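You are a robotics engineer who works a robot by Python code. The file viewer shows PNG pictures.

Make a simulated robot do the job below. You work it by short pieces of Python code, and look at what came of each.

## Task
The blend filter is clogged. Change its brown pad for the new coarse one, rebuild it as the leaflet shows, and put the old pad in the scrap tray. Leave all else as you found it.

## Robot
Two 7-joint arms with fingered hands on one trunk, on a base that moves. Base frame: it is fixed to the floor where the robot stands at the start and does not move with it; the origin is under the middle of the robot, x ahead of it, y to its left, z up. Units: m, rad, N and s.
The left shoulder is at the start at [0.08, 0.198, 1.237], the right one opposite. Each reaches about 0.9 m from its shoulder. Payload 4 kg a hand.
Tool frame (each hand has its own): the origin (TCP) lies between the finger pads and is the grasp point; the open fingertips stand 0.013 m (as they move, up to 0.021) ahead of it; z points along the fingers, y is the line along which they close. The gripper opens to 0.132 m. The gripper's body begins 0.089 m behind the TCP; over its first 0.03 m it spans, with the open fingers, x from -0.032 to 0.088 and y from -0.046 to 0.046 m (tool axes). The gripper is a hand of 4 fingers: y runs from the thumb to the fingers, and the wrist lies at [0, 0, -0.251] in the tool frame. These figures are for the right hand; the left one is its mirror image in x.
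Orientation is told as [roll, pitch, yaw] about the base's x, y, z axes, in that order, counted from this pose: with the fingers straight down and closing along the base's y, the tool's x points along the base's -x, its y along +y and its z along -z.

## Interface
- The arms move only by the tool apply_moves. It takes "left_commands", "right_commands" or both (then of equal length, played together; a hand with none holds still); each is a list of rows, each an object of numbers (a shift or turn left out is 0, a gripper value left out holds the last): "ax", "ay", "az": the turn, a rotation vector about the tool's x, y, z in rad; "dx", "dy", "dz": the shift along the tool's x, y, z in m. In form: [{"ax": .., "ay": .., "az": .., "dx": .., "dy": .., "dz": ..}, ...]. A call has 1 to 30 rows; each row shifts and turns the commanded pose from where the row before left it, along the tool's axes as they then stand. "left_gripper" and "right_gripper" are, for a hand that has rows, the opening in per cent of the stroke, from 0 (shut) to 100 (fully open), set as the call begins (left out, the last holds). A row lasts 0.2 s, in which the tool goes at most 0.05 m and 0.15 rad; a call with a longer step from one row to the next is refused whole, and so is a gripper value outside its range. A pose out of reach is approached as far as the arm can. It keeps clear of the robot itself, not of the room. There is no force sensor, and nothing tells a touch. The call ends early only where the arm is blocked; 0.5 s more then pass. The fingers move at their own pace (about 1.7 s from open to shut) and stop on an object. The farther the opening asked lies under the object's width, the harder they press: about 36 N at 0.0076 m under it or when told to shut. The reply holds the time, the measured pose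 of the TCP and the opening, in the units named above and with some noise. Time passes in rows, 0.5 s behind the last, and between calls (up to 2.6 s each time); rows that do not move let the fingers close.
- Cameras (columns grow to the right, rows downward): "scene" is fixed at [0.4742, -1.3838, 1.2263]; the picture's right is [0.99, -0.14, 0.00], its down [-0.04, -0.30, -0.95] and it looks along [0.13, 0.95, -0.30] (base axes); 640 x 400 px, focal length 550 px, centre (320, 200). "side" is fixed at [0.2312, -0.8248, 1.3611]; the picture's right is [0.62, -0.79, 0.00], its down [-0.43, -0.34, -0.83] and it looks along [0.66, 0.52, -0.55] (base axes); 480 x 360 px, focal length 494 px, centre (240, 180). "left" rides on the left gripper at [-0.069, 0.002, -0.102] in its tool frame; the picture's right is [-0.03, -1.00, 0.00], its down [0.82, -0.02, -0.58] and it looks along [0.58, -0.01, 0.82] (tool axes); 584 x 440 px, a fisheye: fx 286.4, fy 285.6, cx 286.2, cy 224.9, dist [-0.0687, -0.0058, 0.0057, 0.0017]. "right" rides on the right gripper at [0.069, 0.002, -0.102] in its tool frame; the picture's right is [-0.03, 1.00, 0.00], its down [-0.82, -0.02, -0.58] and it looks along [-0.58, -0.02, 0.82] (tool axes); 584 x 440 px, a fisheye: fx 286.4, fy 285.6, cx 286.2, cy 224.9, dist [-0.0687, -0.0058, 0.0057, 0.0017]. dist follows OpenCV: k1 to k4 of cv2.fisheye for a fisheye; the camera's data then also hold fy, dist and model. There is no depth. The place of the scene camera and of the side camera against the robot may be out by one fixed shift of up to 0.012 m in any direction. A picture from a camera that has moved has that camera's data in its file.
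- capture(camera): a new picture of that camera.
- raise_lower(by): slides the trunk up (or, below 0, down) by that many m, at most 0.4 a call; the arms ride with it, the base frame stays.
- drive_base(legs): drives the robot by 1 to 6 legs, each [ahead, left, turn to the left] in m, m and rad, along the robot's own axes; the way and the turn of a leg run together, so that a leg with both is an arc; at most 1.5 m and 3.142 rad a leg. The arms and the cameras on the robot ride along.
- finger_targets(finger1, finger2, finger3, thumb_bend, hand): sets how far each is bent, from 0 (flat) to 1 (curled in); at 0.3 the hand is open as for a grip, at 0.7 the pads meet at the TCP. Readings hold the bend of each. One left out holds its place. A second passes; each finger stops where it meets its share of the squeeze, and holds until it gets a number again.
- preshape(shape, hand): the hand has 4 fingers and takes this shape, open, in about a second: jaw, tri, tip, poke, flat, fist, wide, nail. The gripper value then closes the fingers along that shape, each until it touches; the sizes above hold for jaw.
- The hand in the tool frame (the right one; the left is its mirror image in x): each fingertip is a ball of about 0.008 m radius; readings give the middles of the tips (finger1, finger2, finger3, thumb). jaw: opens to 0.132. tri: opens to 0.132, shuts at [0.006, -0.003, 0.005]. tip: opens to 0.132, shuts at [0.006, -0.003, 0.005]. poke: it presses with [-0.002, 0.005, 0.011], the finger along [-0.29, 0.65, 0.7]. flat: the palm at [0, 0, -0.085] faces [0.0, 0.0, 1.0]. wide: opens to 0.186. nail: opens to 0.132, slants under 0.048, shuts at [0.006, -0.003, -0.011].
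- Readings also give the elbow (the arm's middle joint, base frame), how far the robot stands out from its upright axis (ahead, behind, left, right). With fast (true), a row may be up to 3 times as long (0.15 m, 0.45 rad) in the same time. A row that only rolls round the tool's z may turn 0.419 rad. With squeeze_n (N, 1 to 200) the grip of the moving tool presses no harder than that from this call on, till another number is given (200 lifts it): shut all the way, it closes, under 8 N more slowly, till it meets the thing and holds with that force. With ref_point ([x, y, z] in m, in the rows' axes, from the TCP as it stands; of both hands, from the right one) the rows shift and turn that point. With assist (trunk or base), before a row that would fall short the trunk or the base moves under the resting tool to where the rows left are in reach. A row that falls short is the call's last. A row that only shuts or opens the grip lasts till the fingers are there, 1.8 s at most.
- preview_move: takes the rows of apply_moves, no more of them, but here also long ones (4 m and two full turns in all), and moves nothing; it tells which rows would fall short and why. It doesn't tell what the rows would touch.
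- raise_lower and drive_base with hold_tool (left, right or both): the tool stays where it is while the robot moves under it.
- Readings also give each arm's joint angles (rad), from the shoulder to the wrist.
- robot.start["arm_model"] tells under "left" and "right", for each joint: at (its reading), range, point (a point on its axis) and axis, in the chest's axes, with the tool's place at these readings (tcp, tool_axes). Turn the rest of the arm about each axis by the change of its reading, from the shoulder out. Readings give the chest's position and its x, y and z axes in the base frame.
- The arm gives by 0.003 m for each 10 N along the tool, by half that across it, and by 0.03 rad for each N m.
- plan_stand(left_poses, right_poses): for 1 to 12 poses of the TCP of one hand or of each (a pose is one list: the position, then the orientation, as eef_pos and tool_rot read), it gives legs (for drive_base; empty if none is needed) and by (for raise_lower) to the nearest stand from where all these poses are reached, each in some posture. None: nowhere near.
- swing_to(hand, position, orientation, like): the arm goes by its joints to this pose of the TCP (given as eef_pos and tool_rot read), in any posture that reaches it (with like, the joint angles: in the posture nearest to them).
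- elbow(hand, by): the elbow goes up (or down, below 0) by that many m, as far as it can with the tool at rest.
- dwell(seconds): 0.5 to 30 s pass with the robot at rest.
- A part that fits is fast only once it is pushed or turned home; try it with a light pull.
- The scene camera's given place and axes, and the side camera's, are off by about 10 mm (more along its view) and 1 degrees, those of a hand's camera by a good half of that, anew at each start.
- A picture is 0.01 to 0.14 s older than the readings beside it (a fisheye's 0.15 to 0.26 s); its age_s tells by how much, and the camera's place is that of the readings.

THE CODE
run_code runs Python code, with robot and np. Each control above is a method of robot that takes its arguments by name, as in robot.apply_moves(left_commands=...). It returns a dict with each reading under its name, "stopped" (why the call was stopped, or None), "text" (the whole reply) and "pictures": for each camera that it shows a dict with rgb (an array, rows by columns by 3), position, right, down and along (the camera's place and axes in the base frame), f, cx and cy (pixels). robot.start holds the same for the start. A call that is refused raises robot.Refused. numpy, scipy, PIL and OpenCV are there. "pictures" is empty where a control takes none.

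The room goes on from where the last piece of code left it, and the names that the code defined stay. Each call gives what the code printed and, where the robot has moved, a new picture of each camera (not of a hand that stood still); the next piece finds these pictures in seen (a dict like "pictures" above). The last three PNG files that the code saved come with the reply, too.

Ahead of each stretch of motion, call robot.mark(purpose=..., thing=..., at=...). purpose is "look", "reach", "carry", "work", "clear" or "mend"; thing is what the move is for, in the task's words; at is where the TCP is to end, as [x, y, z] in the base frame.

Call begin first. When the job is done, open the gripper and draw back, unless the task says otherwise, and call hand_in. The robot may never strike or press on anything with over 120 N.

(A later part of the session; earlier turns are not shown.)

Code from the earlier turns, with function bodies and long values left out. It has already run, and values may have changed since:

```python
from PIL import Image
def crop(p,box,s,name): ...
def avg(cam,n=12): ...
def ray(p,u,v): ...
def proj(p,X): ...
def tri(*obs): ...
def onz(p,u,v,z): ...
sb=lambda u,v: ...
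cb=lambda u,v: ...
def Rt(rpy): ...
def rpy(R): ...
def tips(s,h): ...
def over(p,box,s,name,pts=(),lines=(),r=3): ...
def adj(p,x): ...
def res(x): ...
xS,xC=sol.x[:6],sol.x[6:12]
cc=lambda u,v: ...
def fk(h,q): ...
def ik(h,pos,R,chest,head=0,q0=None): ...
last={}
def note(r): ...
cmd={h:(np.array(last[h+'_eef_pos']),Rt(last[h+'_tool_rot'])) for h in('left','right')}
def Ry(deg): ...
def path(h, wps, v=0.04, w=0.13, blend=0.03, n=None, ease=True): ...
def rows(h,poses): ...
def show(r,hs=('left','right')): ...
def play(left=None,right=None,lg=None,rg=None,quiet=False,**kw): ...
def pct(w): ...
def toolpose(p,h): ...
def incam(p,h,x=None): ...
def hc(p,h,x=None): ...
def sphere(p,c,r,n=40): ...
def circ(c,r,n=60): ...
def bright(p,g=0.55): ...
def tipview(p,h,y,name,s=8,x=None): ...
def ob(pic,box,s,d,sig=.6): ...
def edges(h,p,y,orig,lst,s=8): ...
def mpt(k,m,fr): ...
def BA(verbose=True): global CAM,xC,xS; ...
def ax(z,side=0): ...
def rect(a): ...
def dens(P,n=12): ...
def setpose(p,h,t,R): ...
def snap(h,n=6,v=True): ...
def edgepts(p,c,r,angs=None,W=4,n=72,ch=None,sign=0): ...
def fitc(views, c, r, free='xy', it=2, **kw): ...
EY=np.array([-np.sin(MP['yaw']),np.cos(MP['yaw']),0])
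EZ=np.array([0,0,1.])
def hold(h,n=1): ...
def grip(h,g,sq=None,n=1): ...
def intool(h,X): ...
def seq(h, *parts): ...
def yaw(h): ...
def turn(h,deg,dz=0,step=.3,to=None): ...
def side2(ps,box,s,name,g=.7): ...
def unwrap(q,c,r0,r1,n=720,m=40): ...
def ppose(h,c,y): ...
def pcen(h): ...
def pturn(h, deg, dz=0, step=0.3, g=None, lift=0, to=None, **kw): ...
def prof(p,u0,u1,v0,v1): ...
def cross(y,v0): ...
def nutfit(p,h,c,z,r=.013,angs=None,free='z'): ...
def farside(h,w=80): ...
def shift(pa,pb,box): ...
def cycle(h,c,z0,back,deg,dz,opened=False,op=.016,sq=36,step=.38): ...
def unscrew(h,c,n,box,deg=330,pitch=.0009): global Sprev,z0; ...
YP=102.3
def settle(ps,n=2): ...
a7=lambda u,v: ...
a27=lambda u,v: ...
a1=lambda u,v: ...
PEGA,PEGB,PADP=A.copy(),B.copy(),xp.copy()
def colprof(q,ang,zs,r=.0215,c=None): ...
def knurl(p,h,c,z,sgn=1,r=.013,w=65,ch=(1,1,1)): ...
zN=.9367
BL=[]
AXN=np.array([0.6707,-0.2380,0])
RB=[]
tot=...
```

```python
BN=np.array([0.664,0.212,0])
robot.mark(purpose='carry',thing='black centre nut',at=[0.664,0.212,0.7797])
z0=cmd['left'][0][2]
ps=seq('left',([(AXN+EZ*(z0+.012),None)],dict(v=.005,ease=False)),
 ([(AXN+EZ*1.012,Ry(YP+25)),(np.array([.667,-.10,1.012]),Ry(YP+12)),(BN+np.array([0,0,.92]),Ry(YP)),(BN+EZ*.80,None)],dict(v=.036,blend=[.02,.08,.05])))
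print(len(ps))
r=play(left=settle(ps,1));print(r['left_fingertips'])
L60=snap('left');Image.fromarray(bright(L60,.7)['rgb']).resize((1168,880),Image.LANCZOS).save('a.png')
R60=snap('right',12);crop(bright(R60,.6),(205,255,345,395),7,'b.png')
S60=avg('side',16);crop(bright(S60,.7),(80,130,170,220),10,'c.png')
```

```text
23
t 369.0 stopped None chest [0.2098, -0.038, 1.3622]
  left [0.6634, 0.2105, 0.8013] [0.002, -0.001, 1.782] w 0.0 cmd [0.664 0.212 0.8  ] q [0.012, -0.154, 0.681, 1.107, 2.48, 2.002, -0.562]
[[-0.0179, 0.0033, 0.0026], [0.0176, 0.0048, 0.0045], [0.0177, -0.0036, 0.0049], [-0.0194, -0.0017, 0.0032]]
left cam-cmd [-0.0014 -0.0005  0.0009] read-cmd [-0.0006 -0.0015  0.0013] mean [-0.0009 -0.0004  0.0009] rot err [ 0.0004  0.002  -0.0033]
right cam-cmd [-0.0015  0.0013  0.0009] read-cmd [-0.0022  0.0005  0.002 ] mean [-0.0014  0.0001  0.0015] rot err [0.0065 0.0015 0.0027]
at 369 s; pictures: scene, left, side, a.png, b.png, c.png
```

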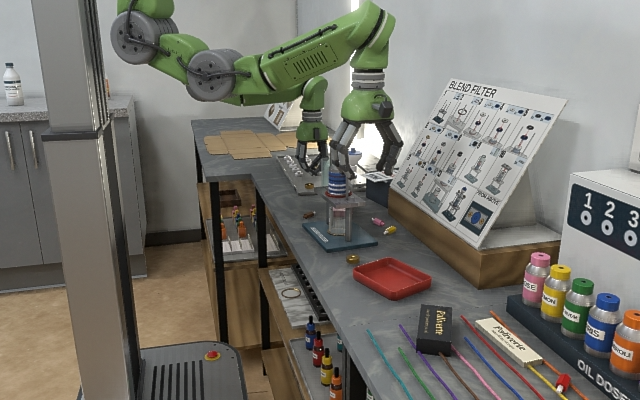

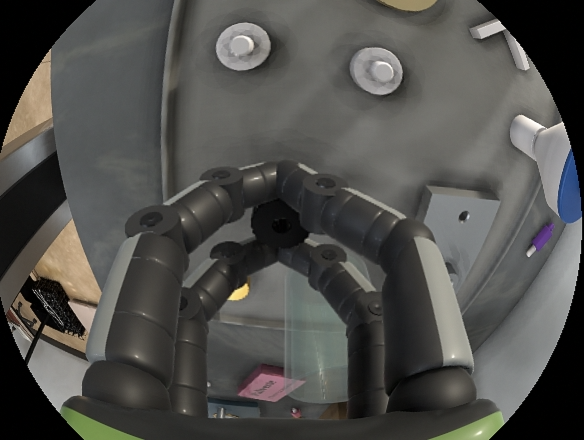

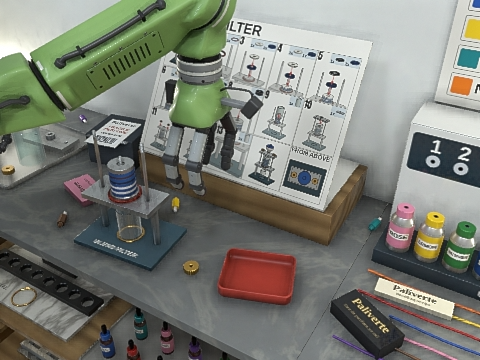

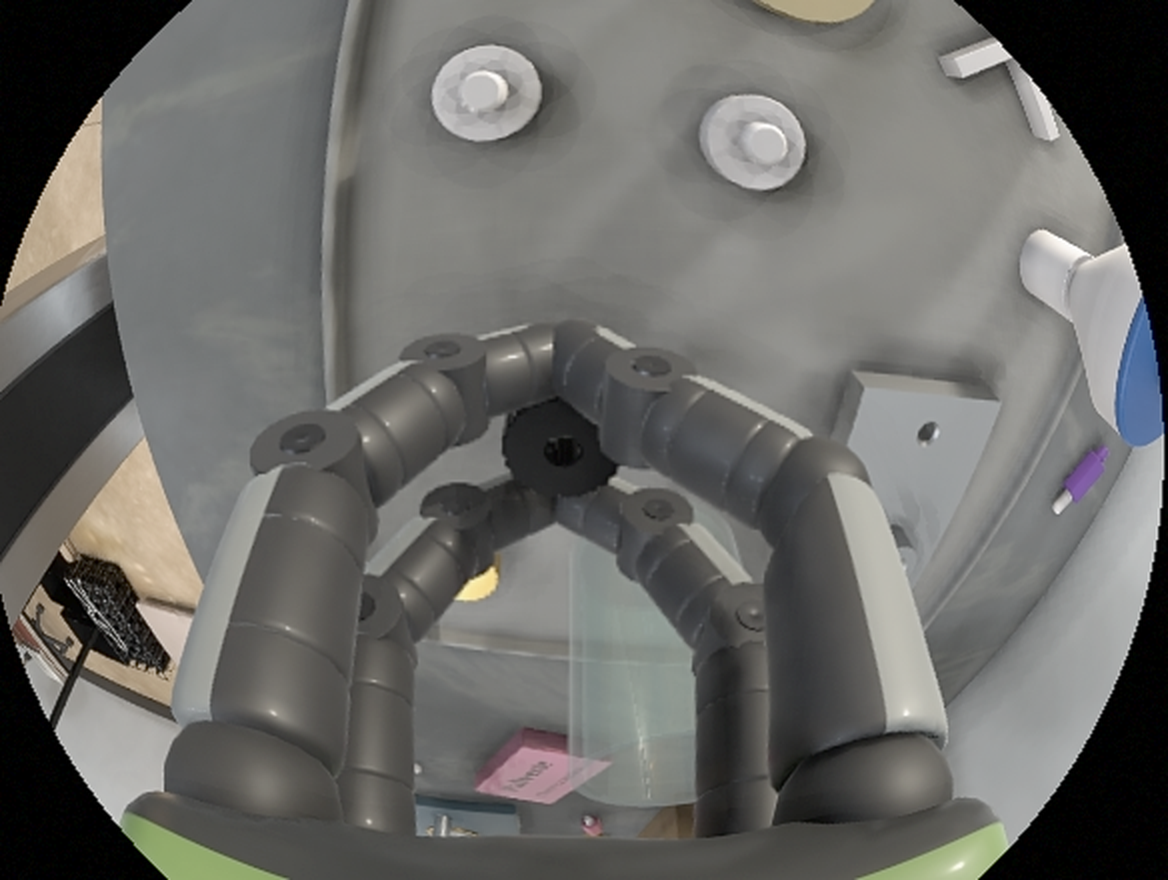

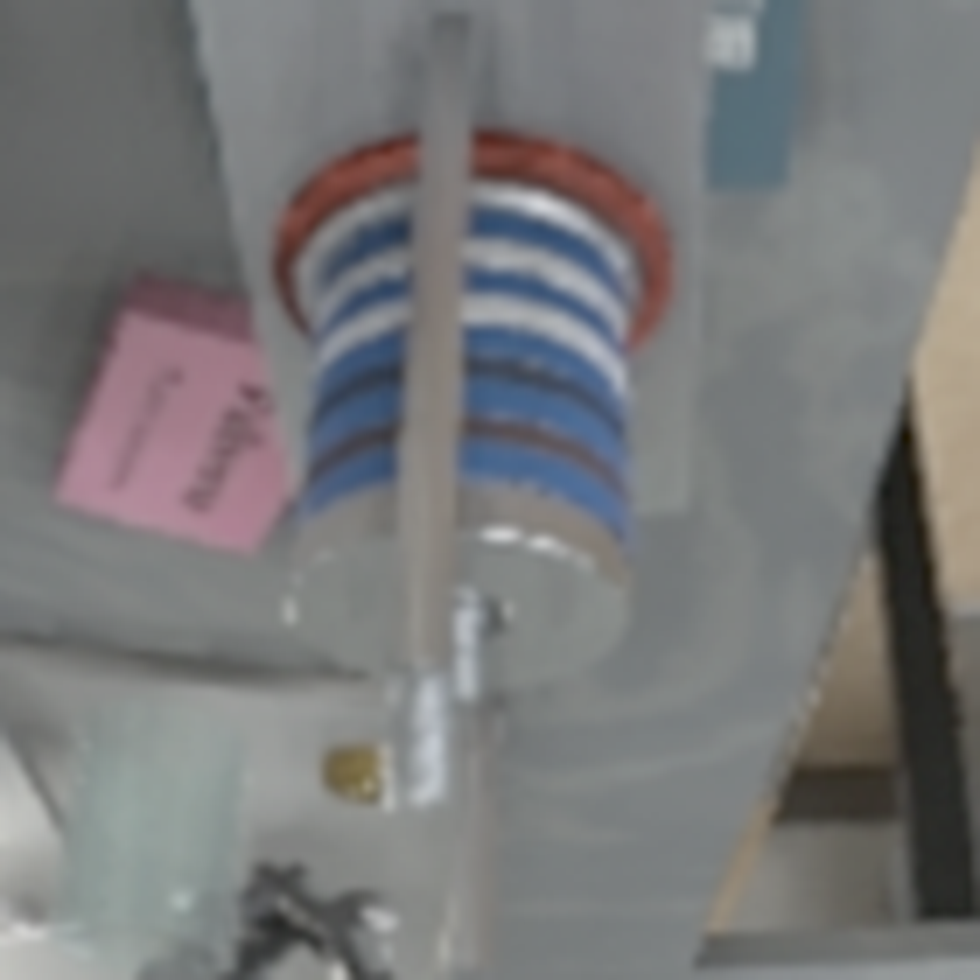

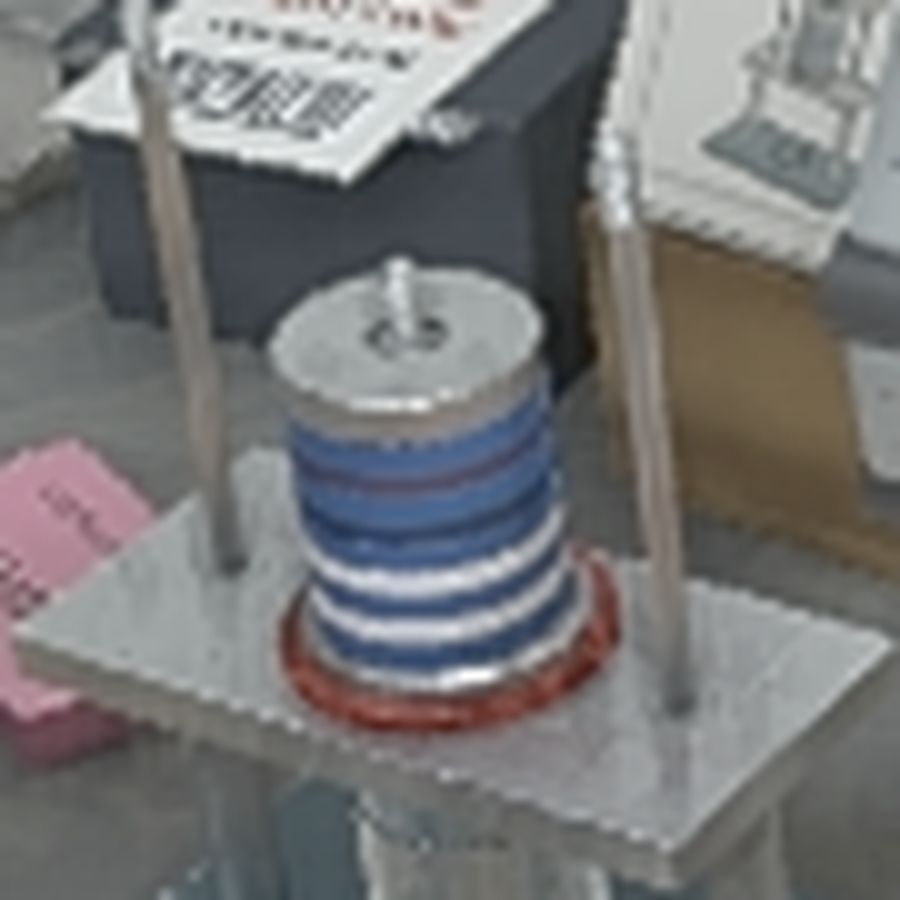

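```python
r=play(left=path('left',[(BN+EZ*.7795,None)],v=.007));print(r['left_fingertips'])
robot.mark(purpose='clear',thing='black centre nut',at=[0.664,0.212,0.7795])
r=note(robot.finger_targets(finger2=.6,finger3=.6,hand='left'));print(r['left_fingertips'],r['left_bend'])
La=snap('left')
r=grip('left',pct(.036))
L61=snap('left');side2([L60,La,L61],(200,140,360,300),3,'a.png',.6)
```

```text
t 370.3 stopped None chest [0.2099, -0.038, 1.3622]
  left [0.6656, 0.211, 0.7801] [0.002, -0.001, 1.782] w 0.0 cmd [0.664  0.212  0.7795] q [0.01, -0.12, 0.625, 1.075, 2.52, 1.925, -0.522]
[[-0.0179, 0.0033, 0.0026], [0.0176, 0.0048, 0.0045], [0.0177, -0.0036, 0.0049], [-0.0194, -0.0017, 0.0032]]
[[-0.0179, 0.0033, 0.0026], [0.018, 0.0241, 0.0053], [0.0178, -0.026, 0.0045], [-0.0194, -0.0017, 0.0032]] [0.72, 0.6, 0.59, 0.74]
left cam-cmd [ 0.0003 -0.0008  0.0021] read-cmd [ 0.0015 -0.0011  0.0007] mean [-0.0006 -0.0004  0.0009] rot err [ 0.0003  0.003  -0.0039]
t 372.7 stopped None chest [0.2097, -0.0381, 1.3622]
  left [0.6654, 0.2108, 0.7803] [0.002, -0.001, 1.782] w 0.0378 cmd [0.664  0.212  0.7795] q [0.01, -0.122, 0.625, 1.077, 2.52, 1.923, -0.522]
  tips [[-0.0178, 0.0228, 0.0045], [0.0178, 0.0231, 0.0043], [0.0181, -0.0233, 0.0052], [-0.019, -0.0285, 0.0049]] bend [0.61, 0.61, 0.6, 0.57]
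left cam-cmd [ 0.0002 -0.0008  0.0021] read-cmd [ 0.0014 -0.0012  0.0008] mean [-0.0004 -0.0005  0.001 ] rot err [ 0.0004  0.0029 -0.0039]
at 373 s; pictures: scene, left, side, a.png
```

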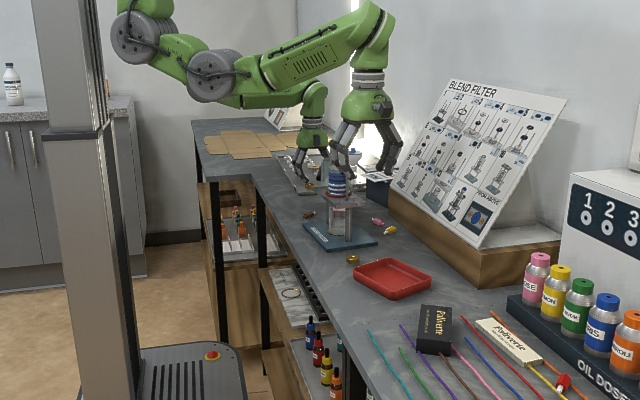

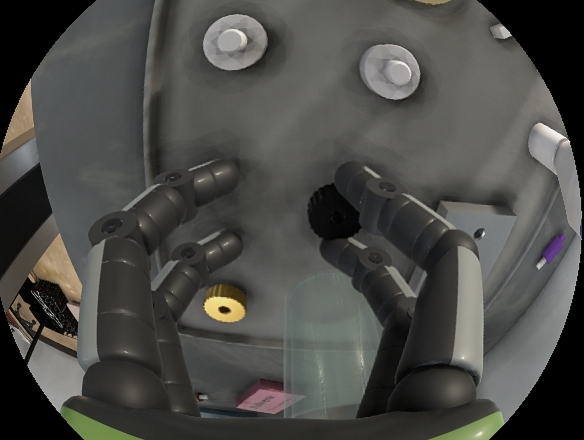

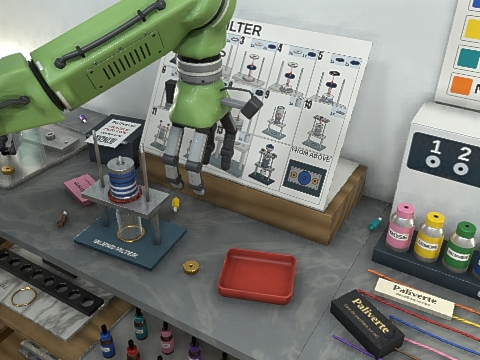

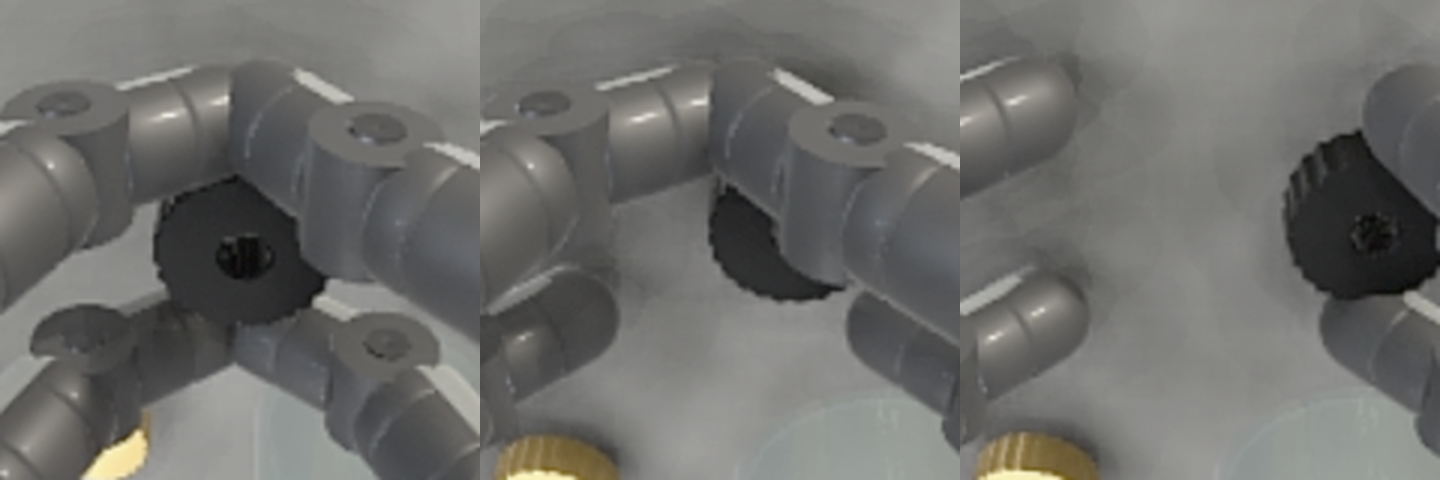

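```python
robot.mark(purpose='mend',thing='black centre nut',at=[0.664,0.212,0.7795])
r=note(robot.finger_targets(thumb_bend=.44,hand='left'));print(r['left_fingertips'],r['left_bend'])
L62=snap('left');side2([L61,L62],(260,130,420,290),4,'a.png',.6)
```

```text
[[-0.0186, 0.0009, -0.0041], [0.0178, 0.0057, -0.0011], [0.0182, -0.0068, -0.002], [-0.0179, -0.0516, 0.0046]] [0.75, 0.73, 0.73, 0.45]
left cam-cmd [ 0.0003 -0.0008  0.0021] read-cmd [ 0.0015 -0.0011  0.0007] mean [-0.0002 -0.0005  0.0011] rot err [ 0.0002  0.0031 -0.0038]
at 374 s; pictures: scene, side, a.png
```

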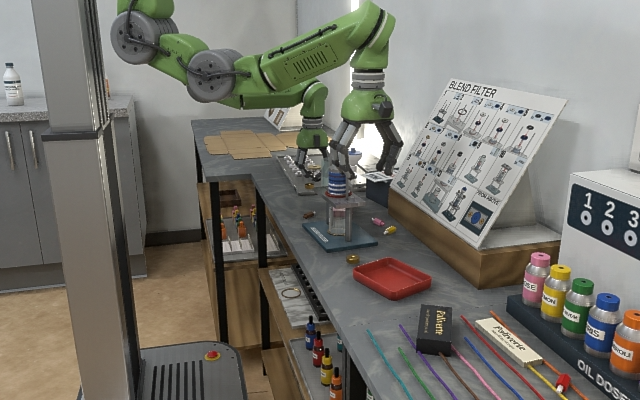

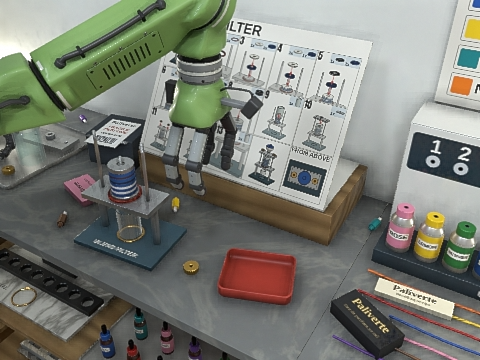

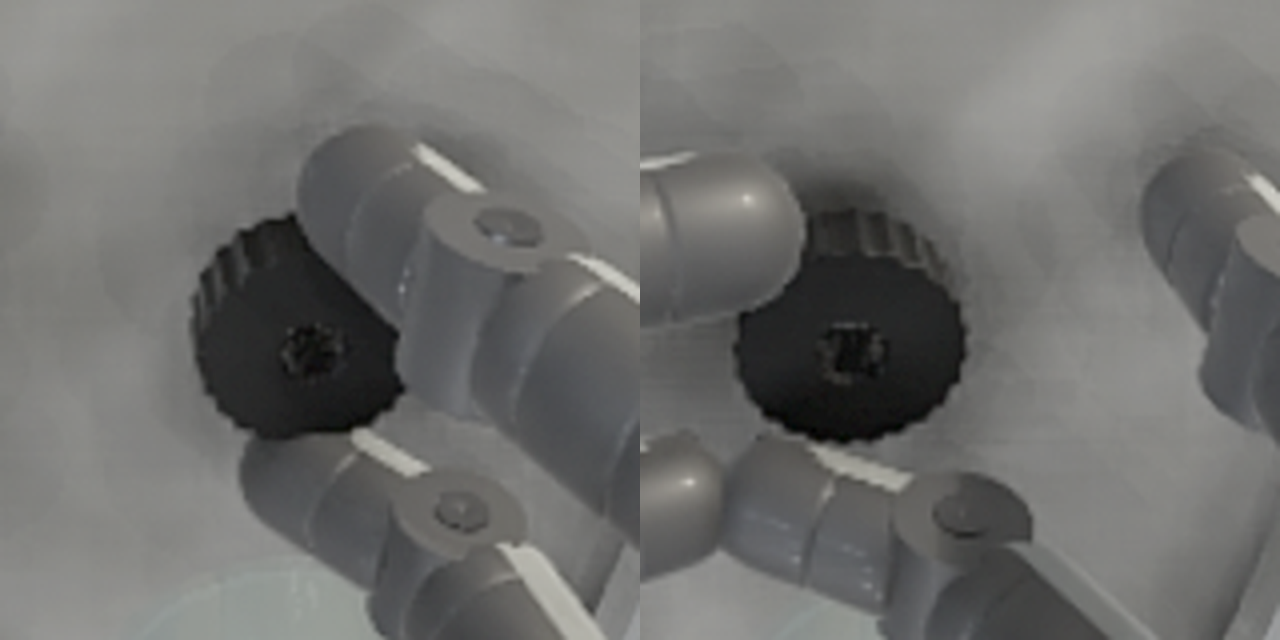

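```python
robot.mark(purpose='clear',thing='black centre nut',at=[0.664,0.212,0.83])
r=play(left=settle(path('left',[(BN+EZ*.83,None)],v=.02),1));print(r['left_fingertips'])
L63=snap('left',10);Image.fromarray(bright(L63,.7)['rgb']).resize((1168,880),Image.LANCZOS).save('a.png')
```

```text
t 375.1 stopped None chest [0.2096, -0.0381, 1.3576]
  left [0.6654, 0.2114, 0.8302] [0.0, -0.001, 1.782] w 0.0372 cmd [0.664 0.212 0.83 ] q [0.012, -0.178, 0.749, 1.161, 2.398, 2.147, -0.644]
[[-0.0186, 0.0009, -0.0041], [0.0178, 0.0057, -0.0011], [0.0182, -0.0068, -0.002], [-0.0179, -0.0508, 0.0045]]
left cam-cmd [-0.0003  0.0008  0.0014] read-cmd [ 0.0014 -0.0006  0.0002] mean [ 0.     -0.0005  0.0011] rot err [-0.0004  0.0004 -0.0044]
at 375 s; pictures: scene, left, side, a.png
```

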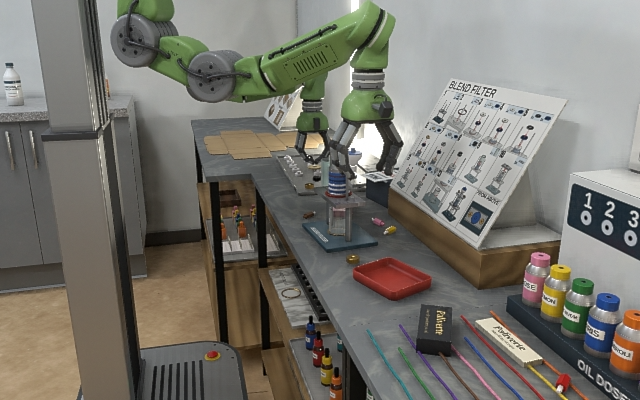

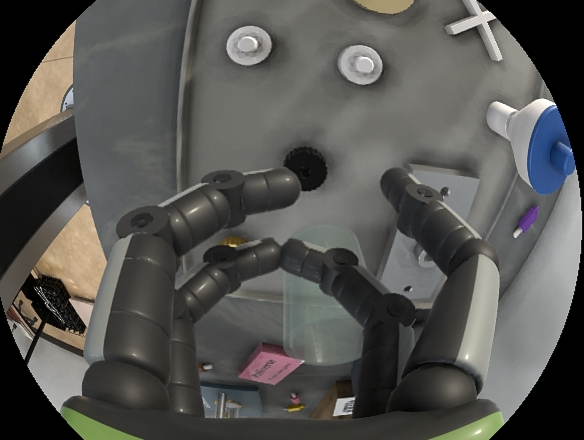

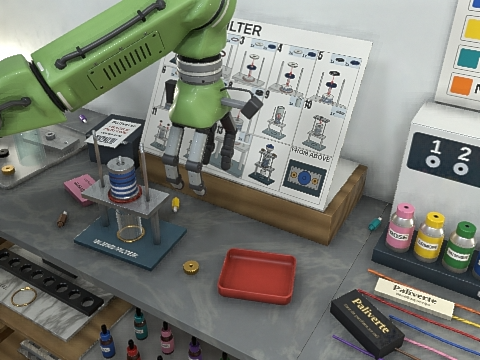

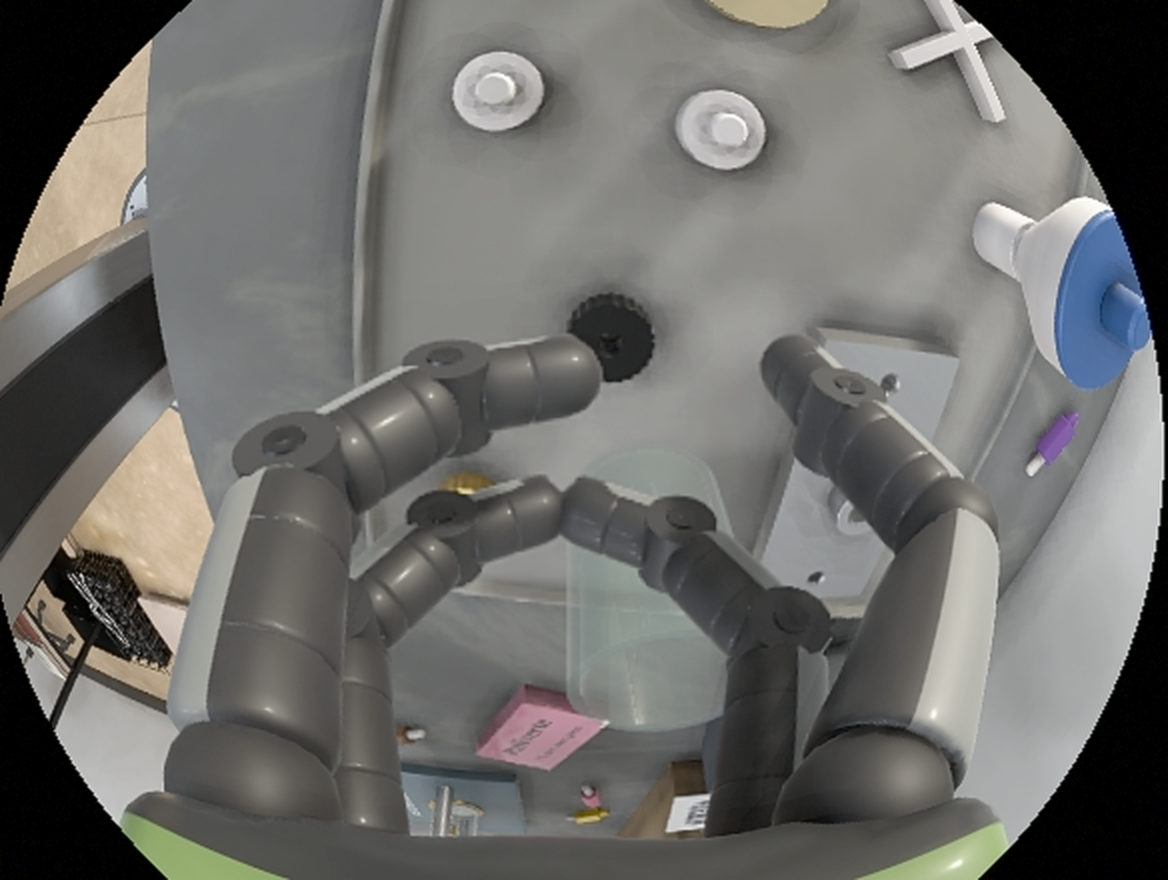

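```python
q=hc(L63,'left');c=onz(q,305,171,.7755);print(c)
x=fitc([(q,np.arange(-130,20,6.))],c,.013,'xy');x2=fitc([(q,np.arange(-130,20,6.))],x[:3],.013,'xyz')
BNP=x[:3].copy()
over(bright(q,.7),(265,130,345,210),8,'a.png',lines=[circ(BNP,.013)])
R61=snap('right',24);qr=hc(R61,'right')
AXR=np.array([.6712,-.2385,0])
def arc(c,r,a0,a1,n=30):
    t=np.radians(np.linspace(a0,a1,n));return np.array(c)+r*np.stack([np.cos(t),np.sin(t),0*t],1)
over(bright(qr,.7),(235,265,305,365),10,'b.png',lines=[arc(AXR+EZ*z,.0215,-165,10) for z in (.9206,.9126,.9066,.9026,.8966,.8926)]+[circ(AXR+EZ*.935,.003)])
qs=adj(avg('side',24),xS)
over(bright(qs,.7),(95,145,150,215),14,'c.png',lines=[arc(AXR+EZ*z,.0215,-215,-35) for z in (.9206,.9126,.9066,.9026,.8966,.8926)]+[circ(AXR+EZ*.935,.003)])
```

```text
[0.6774 0.2141 0.7755]
fit [0.6777 0.2137 0.7755 0.013 ] n 25 med 0.13
fit [0.677  0.2147 0.7778 0.013 ] n 25 med 0.17
right cam-cmd [-0.0015  0.0013  0.0009] read-cmd [-0.0023  0.0004  0.002 ] mean [-0.0016  0.0001  0.0014] rot err [0.0064 0.002  0.0022]
at 375 s; pictures: a.png, b.png, c.png
```

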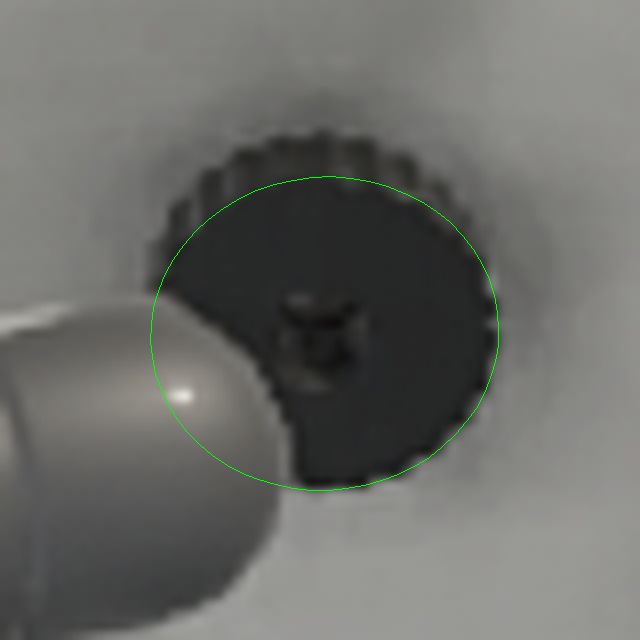

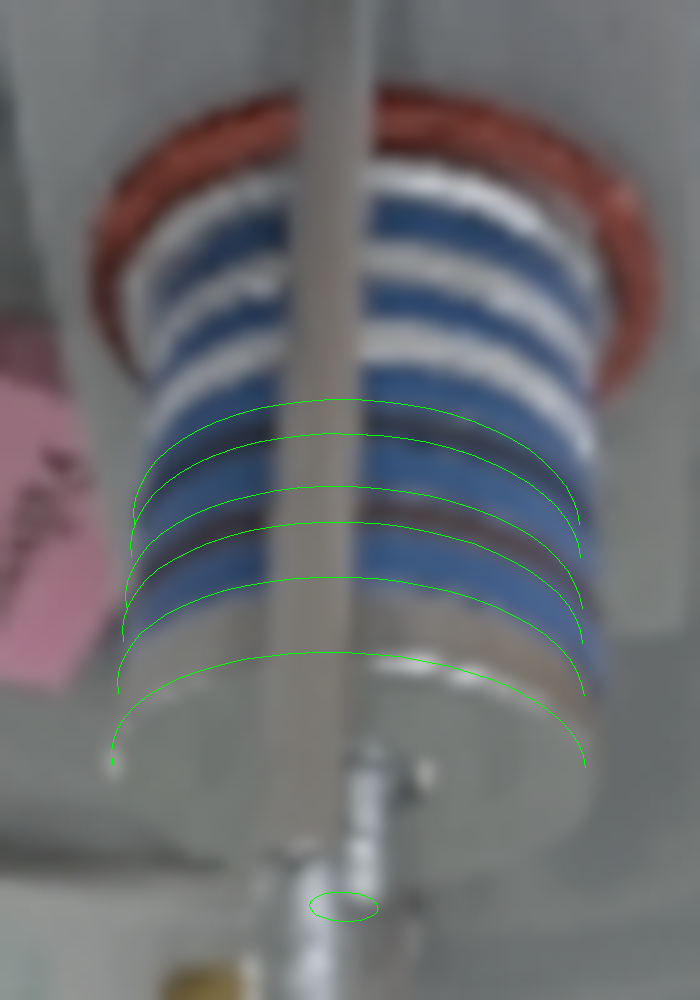

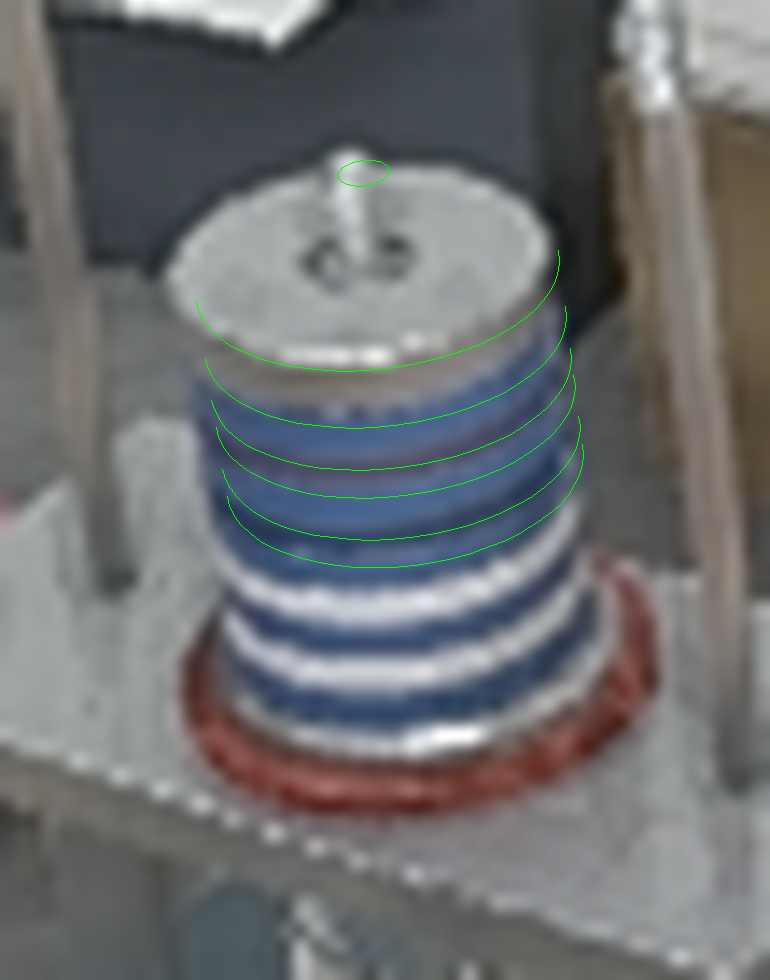

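```python
AXS=np.array([.6708,-.2378,0])
robot.mark(purpose='reach',thing='grey disc and top blue spacer',at=[.6708,-.2378,.9178])
ps=path('left',[(BN+EZ*.93,None),(AXS+EY*.13+EZ*1.01,None),(AXS+EZ*1.01,None),(AXS+EZ*.9180,None)],v=.038,blend=[.06,.08,.04])
print(len(ps))
r=play(left=settle(ps,2),lg=pct(.048));print(r['left_fingertips'])
L64=snap('left',10);R64=snap('right',16);ql=hc(L64,'left');qr=hc(R64,'right')
def tipsW(h='left'): return [cmd[h][0]+cmd[h][1]@np.array(t) for t in last[h+'_fingertips']]
def ring(q,X,r=.008):
    d=X-q['position'];d/=np.linalg.norm(d);u=np.cross(d,EZ);u/=np.linalg.norm(u);v=np.cross(d,u);t=np.linspace(0,2*np.pi,40);return X+r*(np.outer(np.cos(t),u)+np.outer(np.sin(t),v))
over(bright(qr,.6),(215,275,325,375),9,'b.png',lines=[arc(AXS+EZ*z,.0215,-165,10) for z in (.922,.914,.908,.904)]+[ring(qr,X) for X in tipsW()])
over(bright(ql,.7),(180,130,380,310),5,'a.png',lines=[circ(AXS+EZ*.922,.0215),circ(AXS+EZ*.935,.002)]+[ring(ql,X) for X in tipsW()])
```

```text
18
t 379.5 stopped None chest [0.2106, -0.0391, 1.3566]
  left [0.67, -0.239, 0.918] [0.002, -0.001, 1.782] w 0.048 cmd [ 0.6708 -0.2378  0.918 ] q [-0.89, 0.714, 0.173, 0.866, 2.379, 2.178, 0.237]
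[[-0.0178, 0.0314, 0.0049], [0.0176, 0.0328, 0.0046], [0.0178, -0.0331, 0.0052], [-0.0174, -0.0327, 0.0048]]
left cam-cmd [-0.0006 -0.0001  0.0004] read-cmd [-0.0008 -0.0012  0.    ] mean [ 0.     -0.0006  0.001 ] rot err [-0.0006  0.0025 -0.0036]
right cam-cmd [-0.0015  0.001   0.0008] read-cmd [-0.0023  0.0002  0.0019] mean [-0.0016  0.0002  0.0014] rot err [0.0075 0.0022 0.0022]
at 380 s; pictures: scene, left, side, b.png, a.png
```

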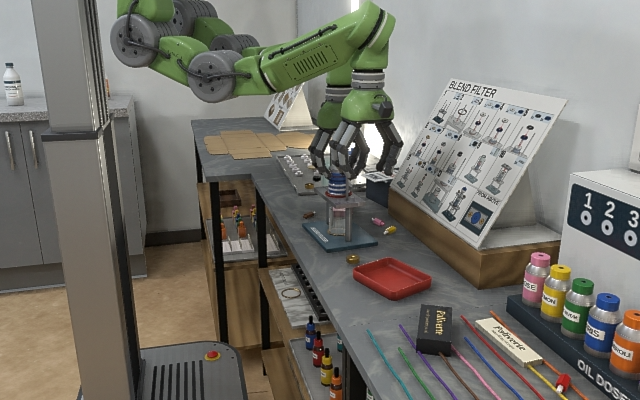

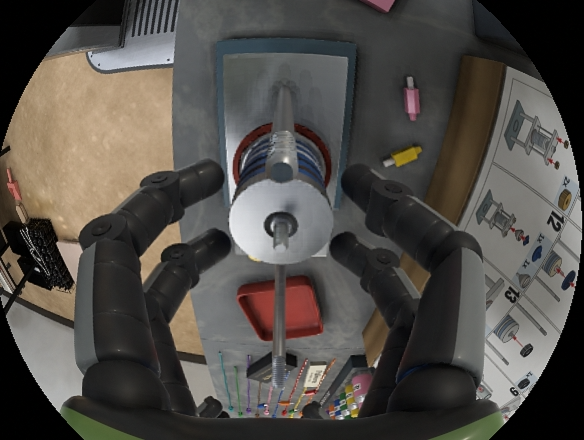

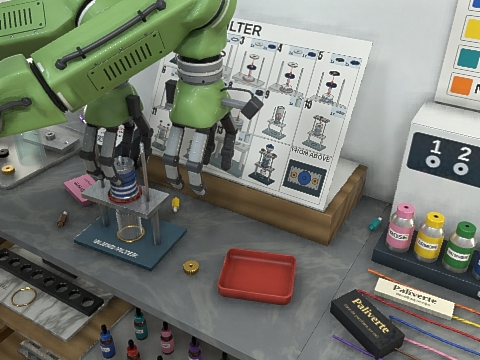

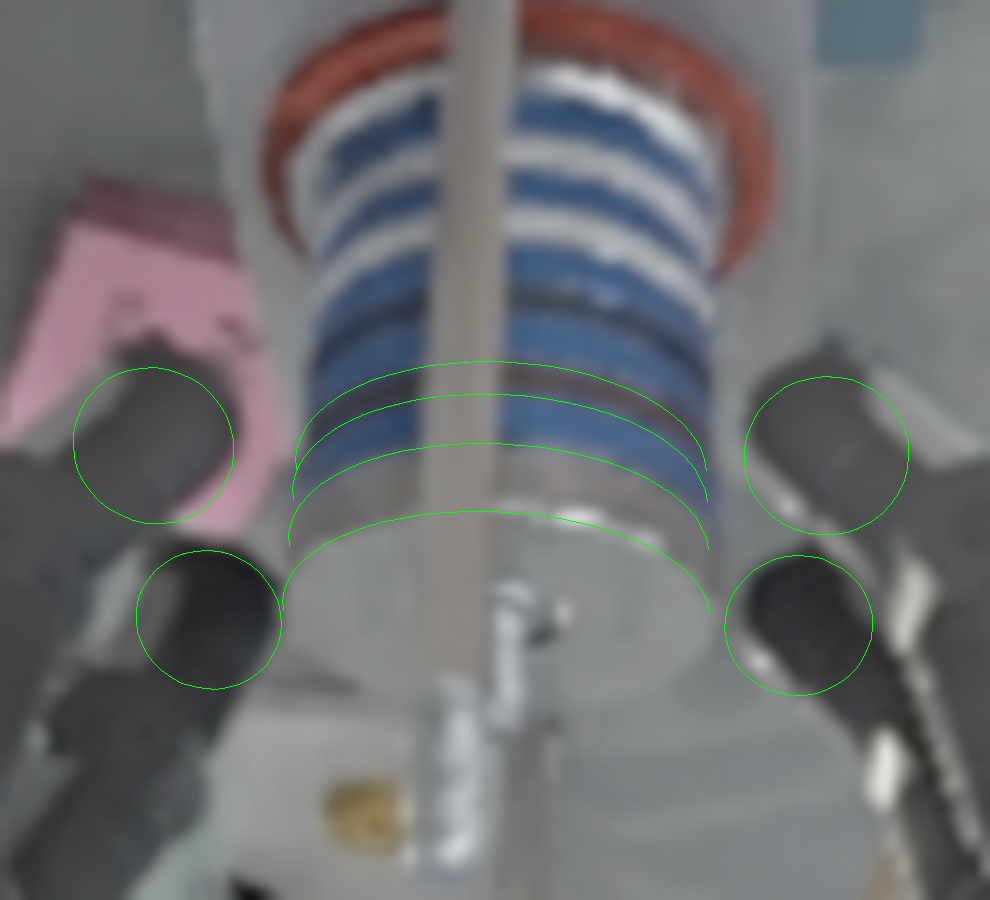

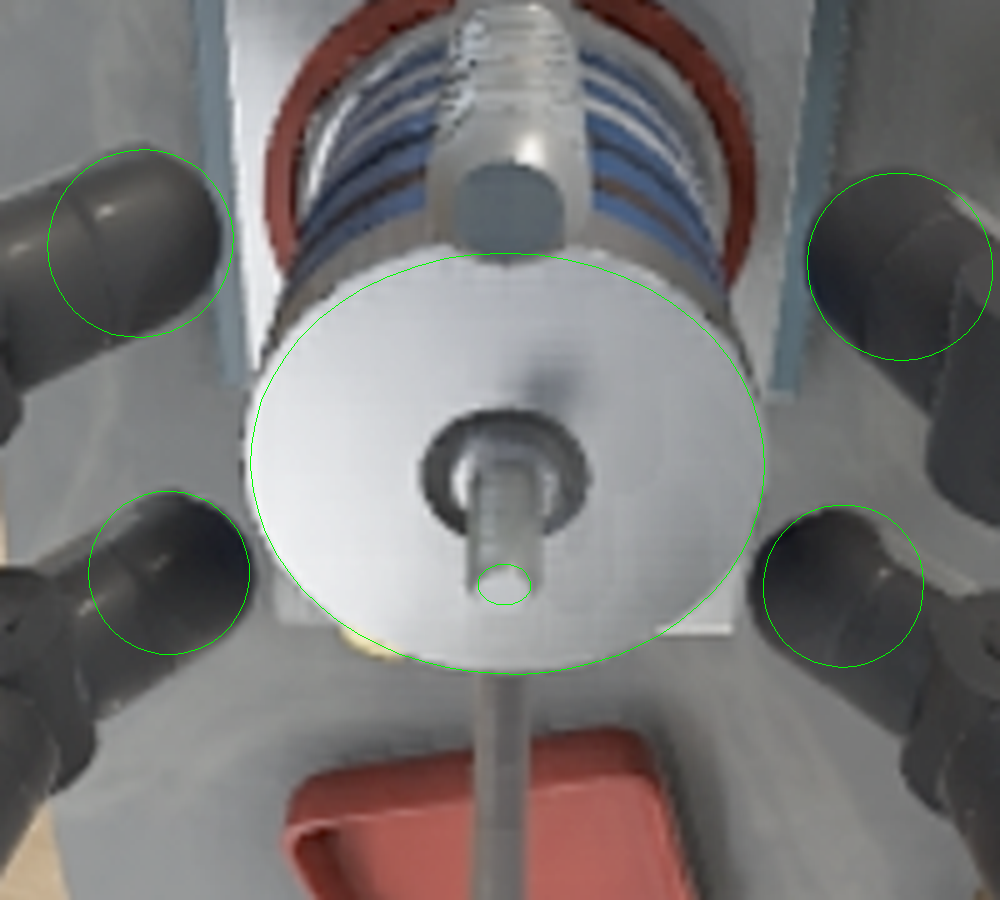

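```python
AXS=AXS+EY*.0004;zG=.9194
r=play(left=path('left',[(AXS+EZ*zG,None)],ease=False),quiet=True)
r=grip('left',0,8)
L65=snap('left',8)
robot.mark(purpose='carry',thing='grey disc and top blue spacer',at=[float(PEGA[0]),float(PEGA[1]),.784])
r=play(left=settle(path('left',[(AXS+EZ*(zG+.007),None)],v=.004,ease=False),1));print(r['left_fingertips'])
L66=snap('left',8);R66=snap('right',16);qr=hc(R66,'right')
over(bright(qr,.6),(215,275,325,375),9,'b.png',lines=[arc(AXS+EZ*z,.0215,-165,10) for z in (.908,.904)])
side2([L64,L65,L66],(200,130,360,290),3,'a.png',.7)
crop(bright(avg('side',12),.7),(80,130,170,220),10,'c.png')
```

```text
t 382.1 stopped None chest [0.211, -0.0396, 1.3566]
  left [0.6711, -0.2392, 0.9193] [0.0, -0.001, 1.782] w 0.025 cmd [ 0.6707 -0.2374  0.9194] q [-0.888, 0.705, 0.183, 0.874, 2.37, 2.19, 0.23]
  tips [[-0.0185, 0.0222, 0.0051], [0.0179, 0.0199, 0.005], [0.018, -0.0188, 0.0045], [-0.0191, -0.02, 0.0056]] bend [0.62, 0.63, 0.63, 0.63]
left cam-cmd [-0.0001  0.0002  0.0012] read-cmd [ 0.0004 -0.0018 -0.0001] mean [ 0.0001 -0.0007  0.001 ] rot err [-0.0005  0.0013 -0.0032]
t 383.0 stopped None chest [0.2122, -0.0403, 1.3566]
  left [0.6697, -0.2392, 0.9266] [0.002, -0.001, 1.78] w 0.0249 cmd [ 0.6707 -0.2374  0.9264] q [-0.888, 0.7, 0.199, 0.88, 2.353, 2.22, 0.211]
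[[-0.0177, 0.021, 0.0043], [0.0179, 0.0199, 0.005], [0.018, -0.0188, 0.0045], [-0.0191, -0.02, 0.0056]]
left cam-cmd [-0.0005 -0.0018 -0.    ] read-cmd [-0.001  -0.0018  0.0002] mean [ 0.0001 -0.0009  0.0009] rot err [-0.0006  0.002  -0.0051]
right cam-cmd [-0.0021  0.0007  0.0001] read-cmd [-0.0019 -0.0002  0.0016] mean [-0.0017  0.0002  0.0014] rot err [0.0069 0.0023 0.0021]
at 383 s; pictures: scene, left, side, b.png, a.png, c.png
```

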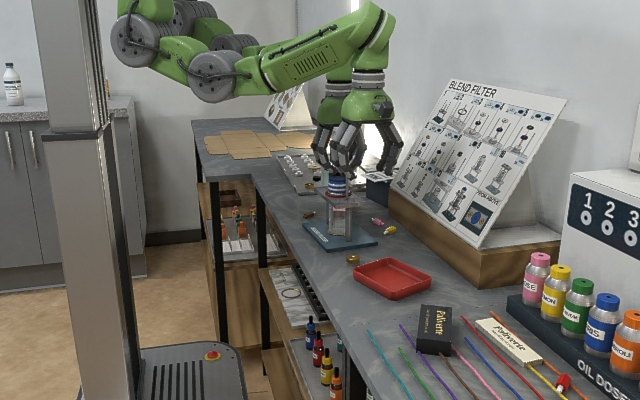

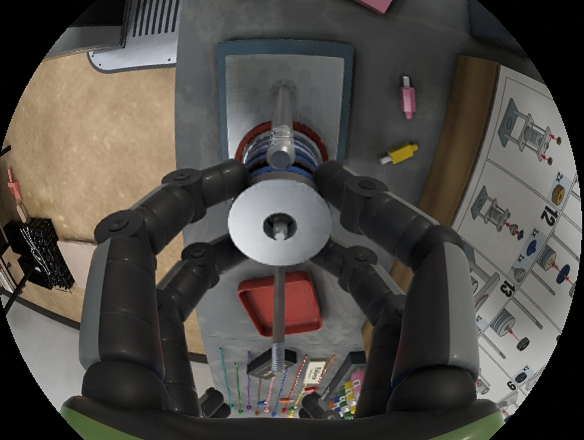

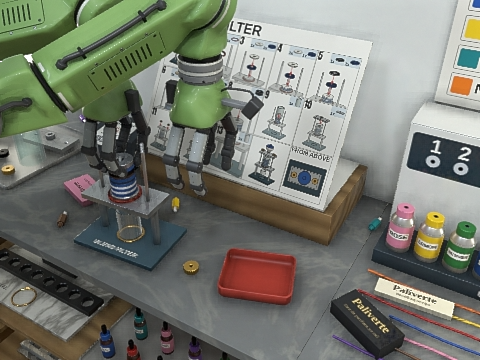

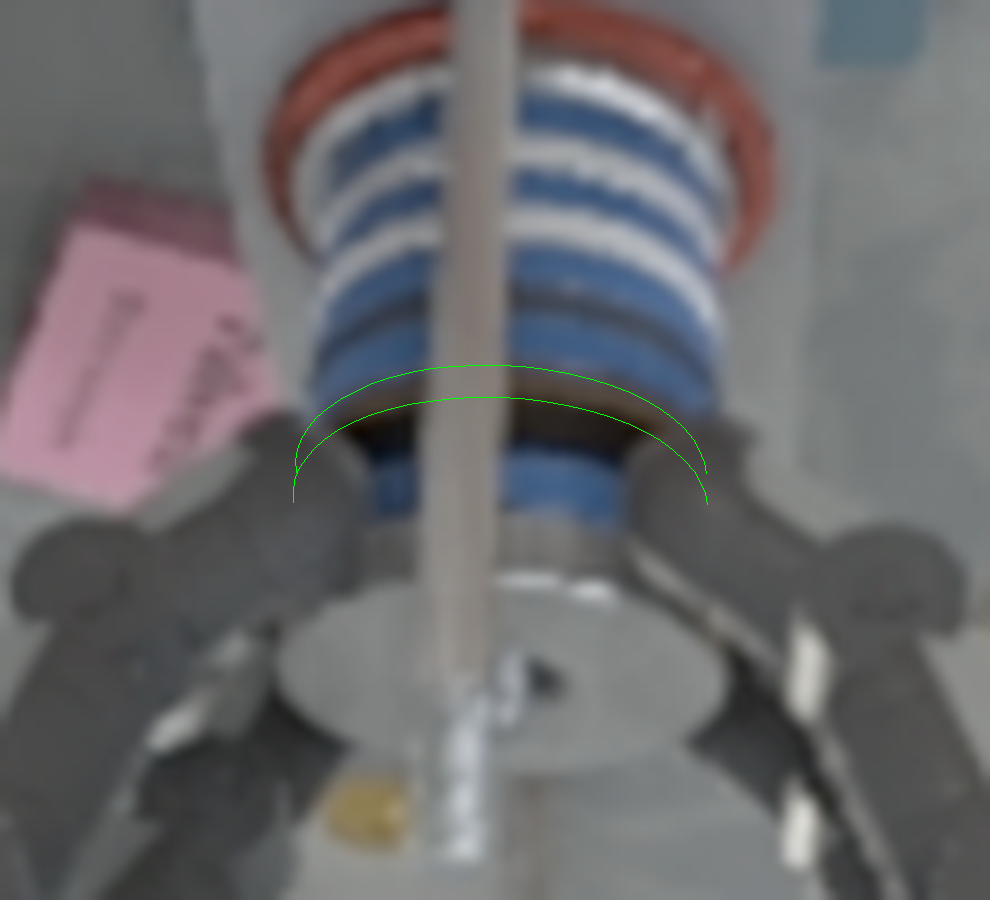

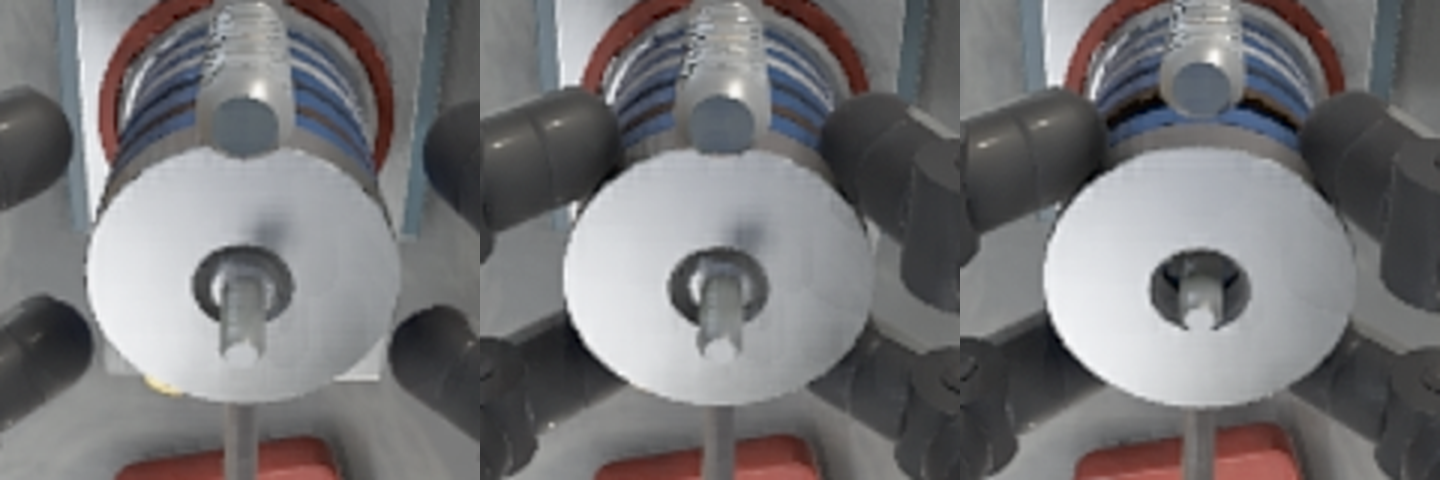

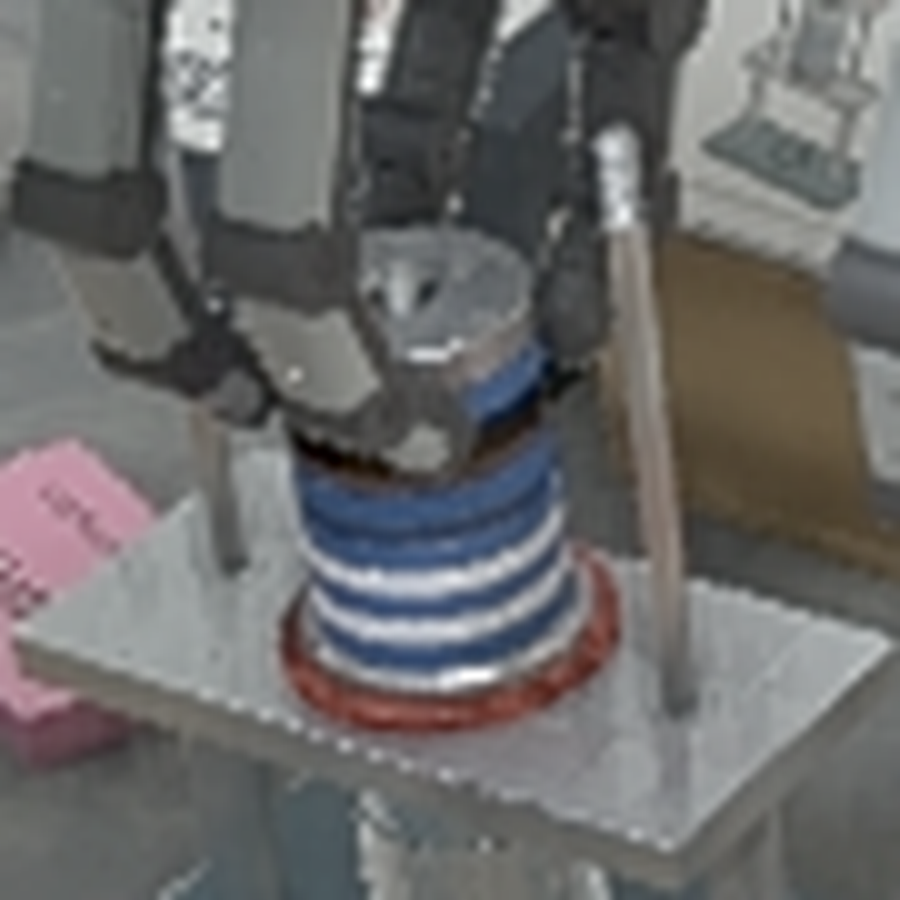

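```python
vs=[(hc(p,'left'),None) for p in (L60,L61,L63)]
xa=fitc(vs,np.array([PEGA[0],PEGA[1],.7725]),.012,'xyzr');xb=fitc(vs,np.array([PEGA[0],PEGA[1],.780]),.004,'xyzr',W=2)
for v in vs: fitc([v],np.array([PEGA[0],PEGA[1],.7725]),.012,'xyr')
ql=hc(L66,'left');xd=fitc([(ql,np.r_[-140:-10:5.,75:130:5.])],AXS+EZ*.929,.0218,'xy');print('disc in tool',intool('left',xd))
fitc([(ql,np.r_[-140:-10:5.,75:130:5.])],AXS+EZ*.929,.0218,'xyr')
print(PEGA)
```

```text
fit [0.6913 0.2863 0.7697 0.0123] n 215 med 0.24
fit [0.6919 0.2863 0.7774 0.0043] n 157 med 0.2
fit [0.6911 0.2851 0.7725 0.012 ] n 70 med 0.12
fit [0.6903 0.2863 0.7725 0.0119] n 71 med 0.06
fit [0.6905 0.2862 0.7725 0.0122] n 72 med 0.11
fit [ 0.6704 -0.2392  0.929   0.0218] n 37 med 0.19
disc in tool [ 0.0016  0.0007 -0.0026]
fit [ 0.6703 -0.2385  0.929   0.0224] n 37 med 0.09
[0.692  0.2868 0.7804]
at 383 s; pictures: none, as the robot has not moved
```

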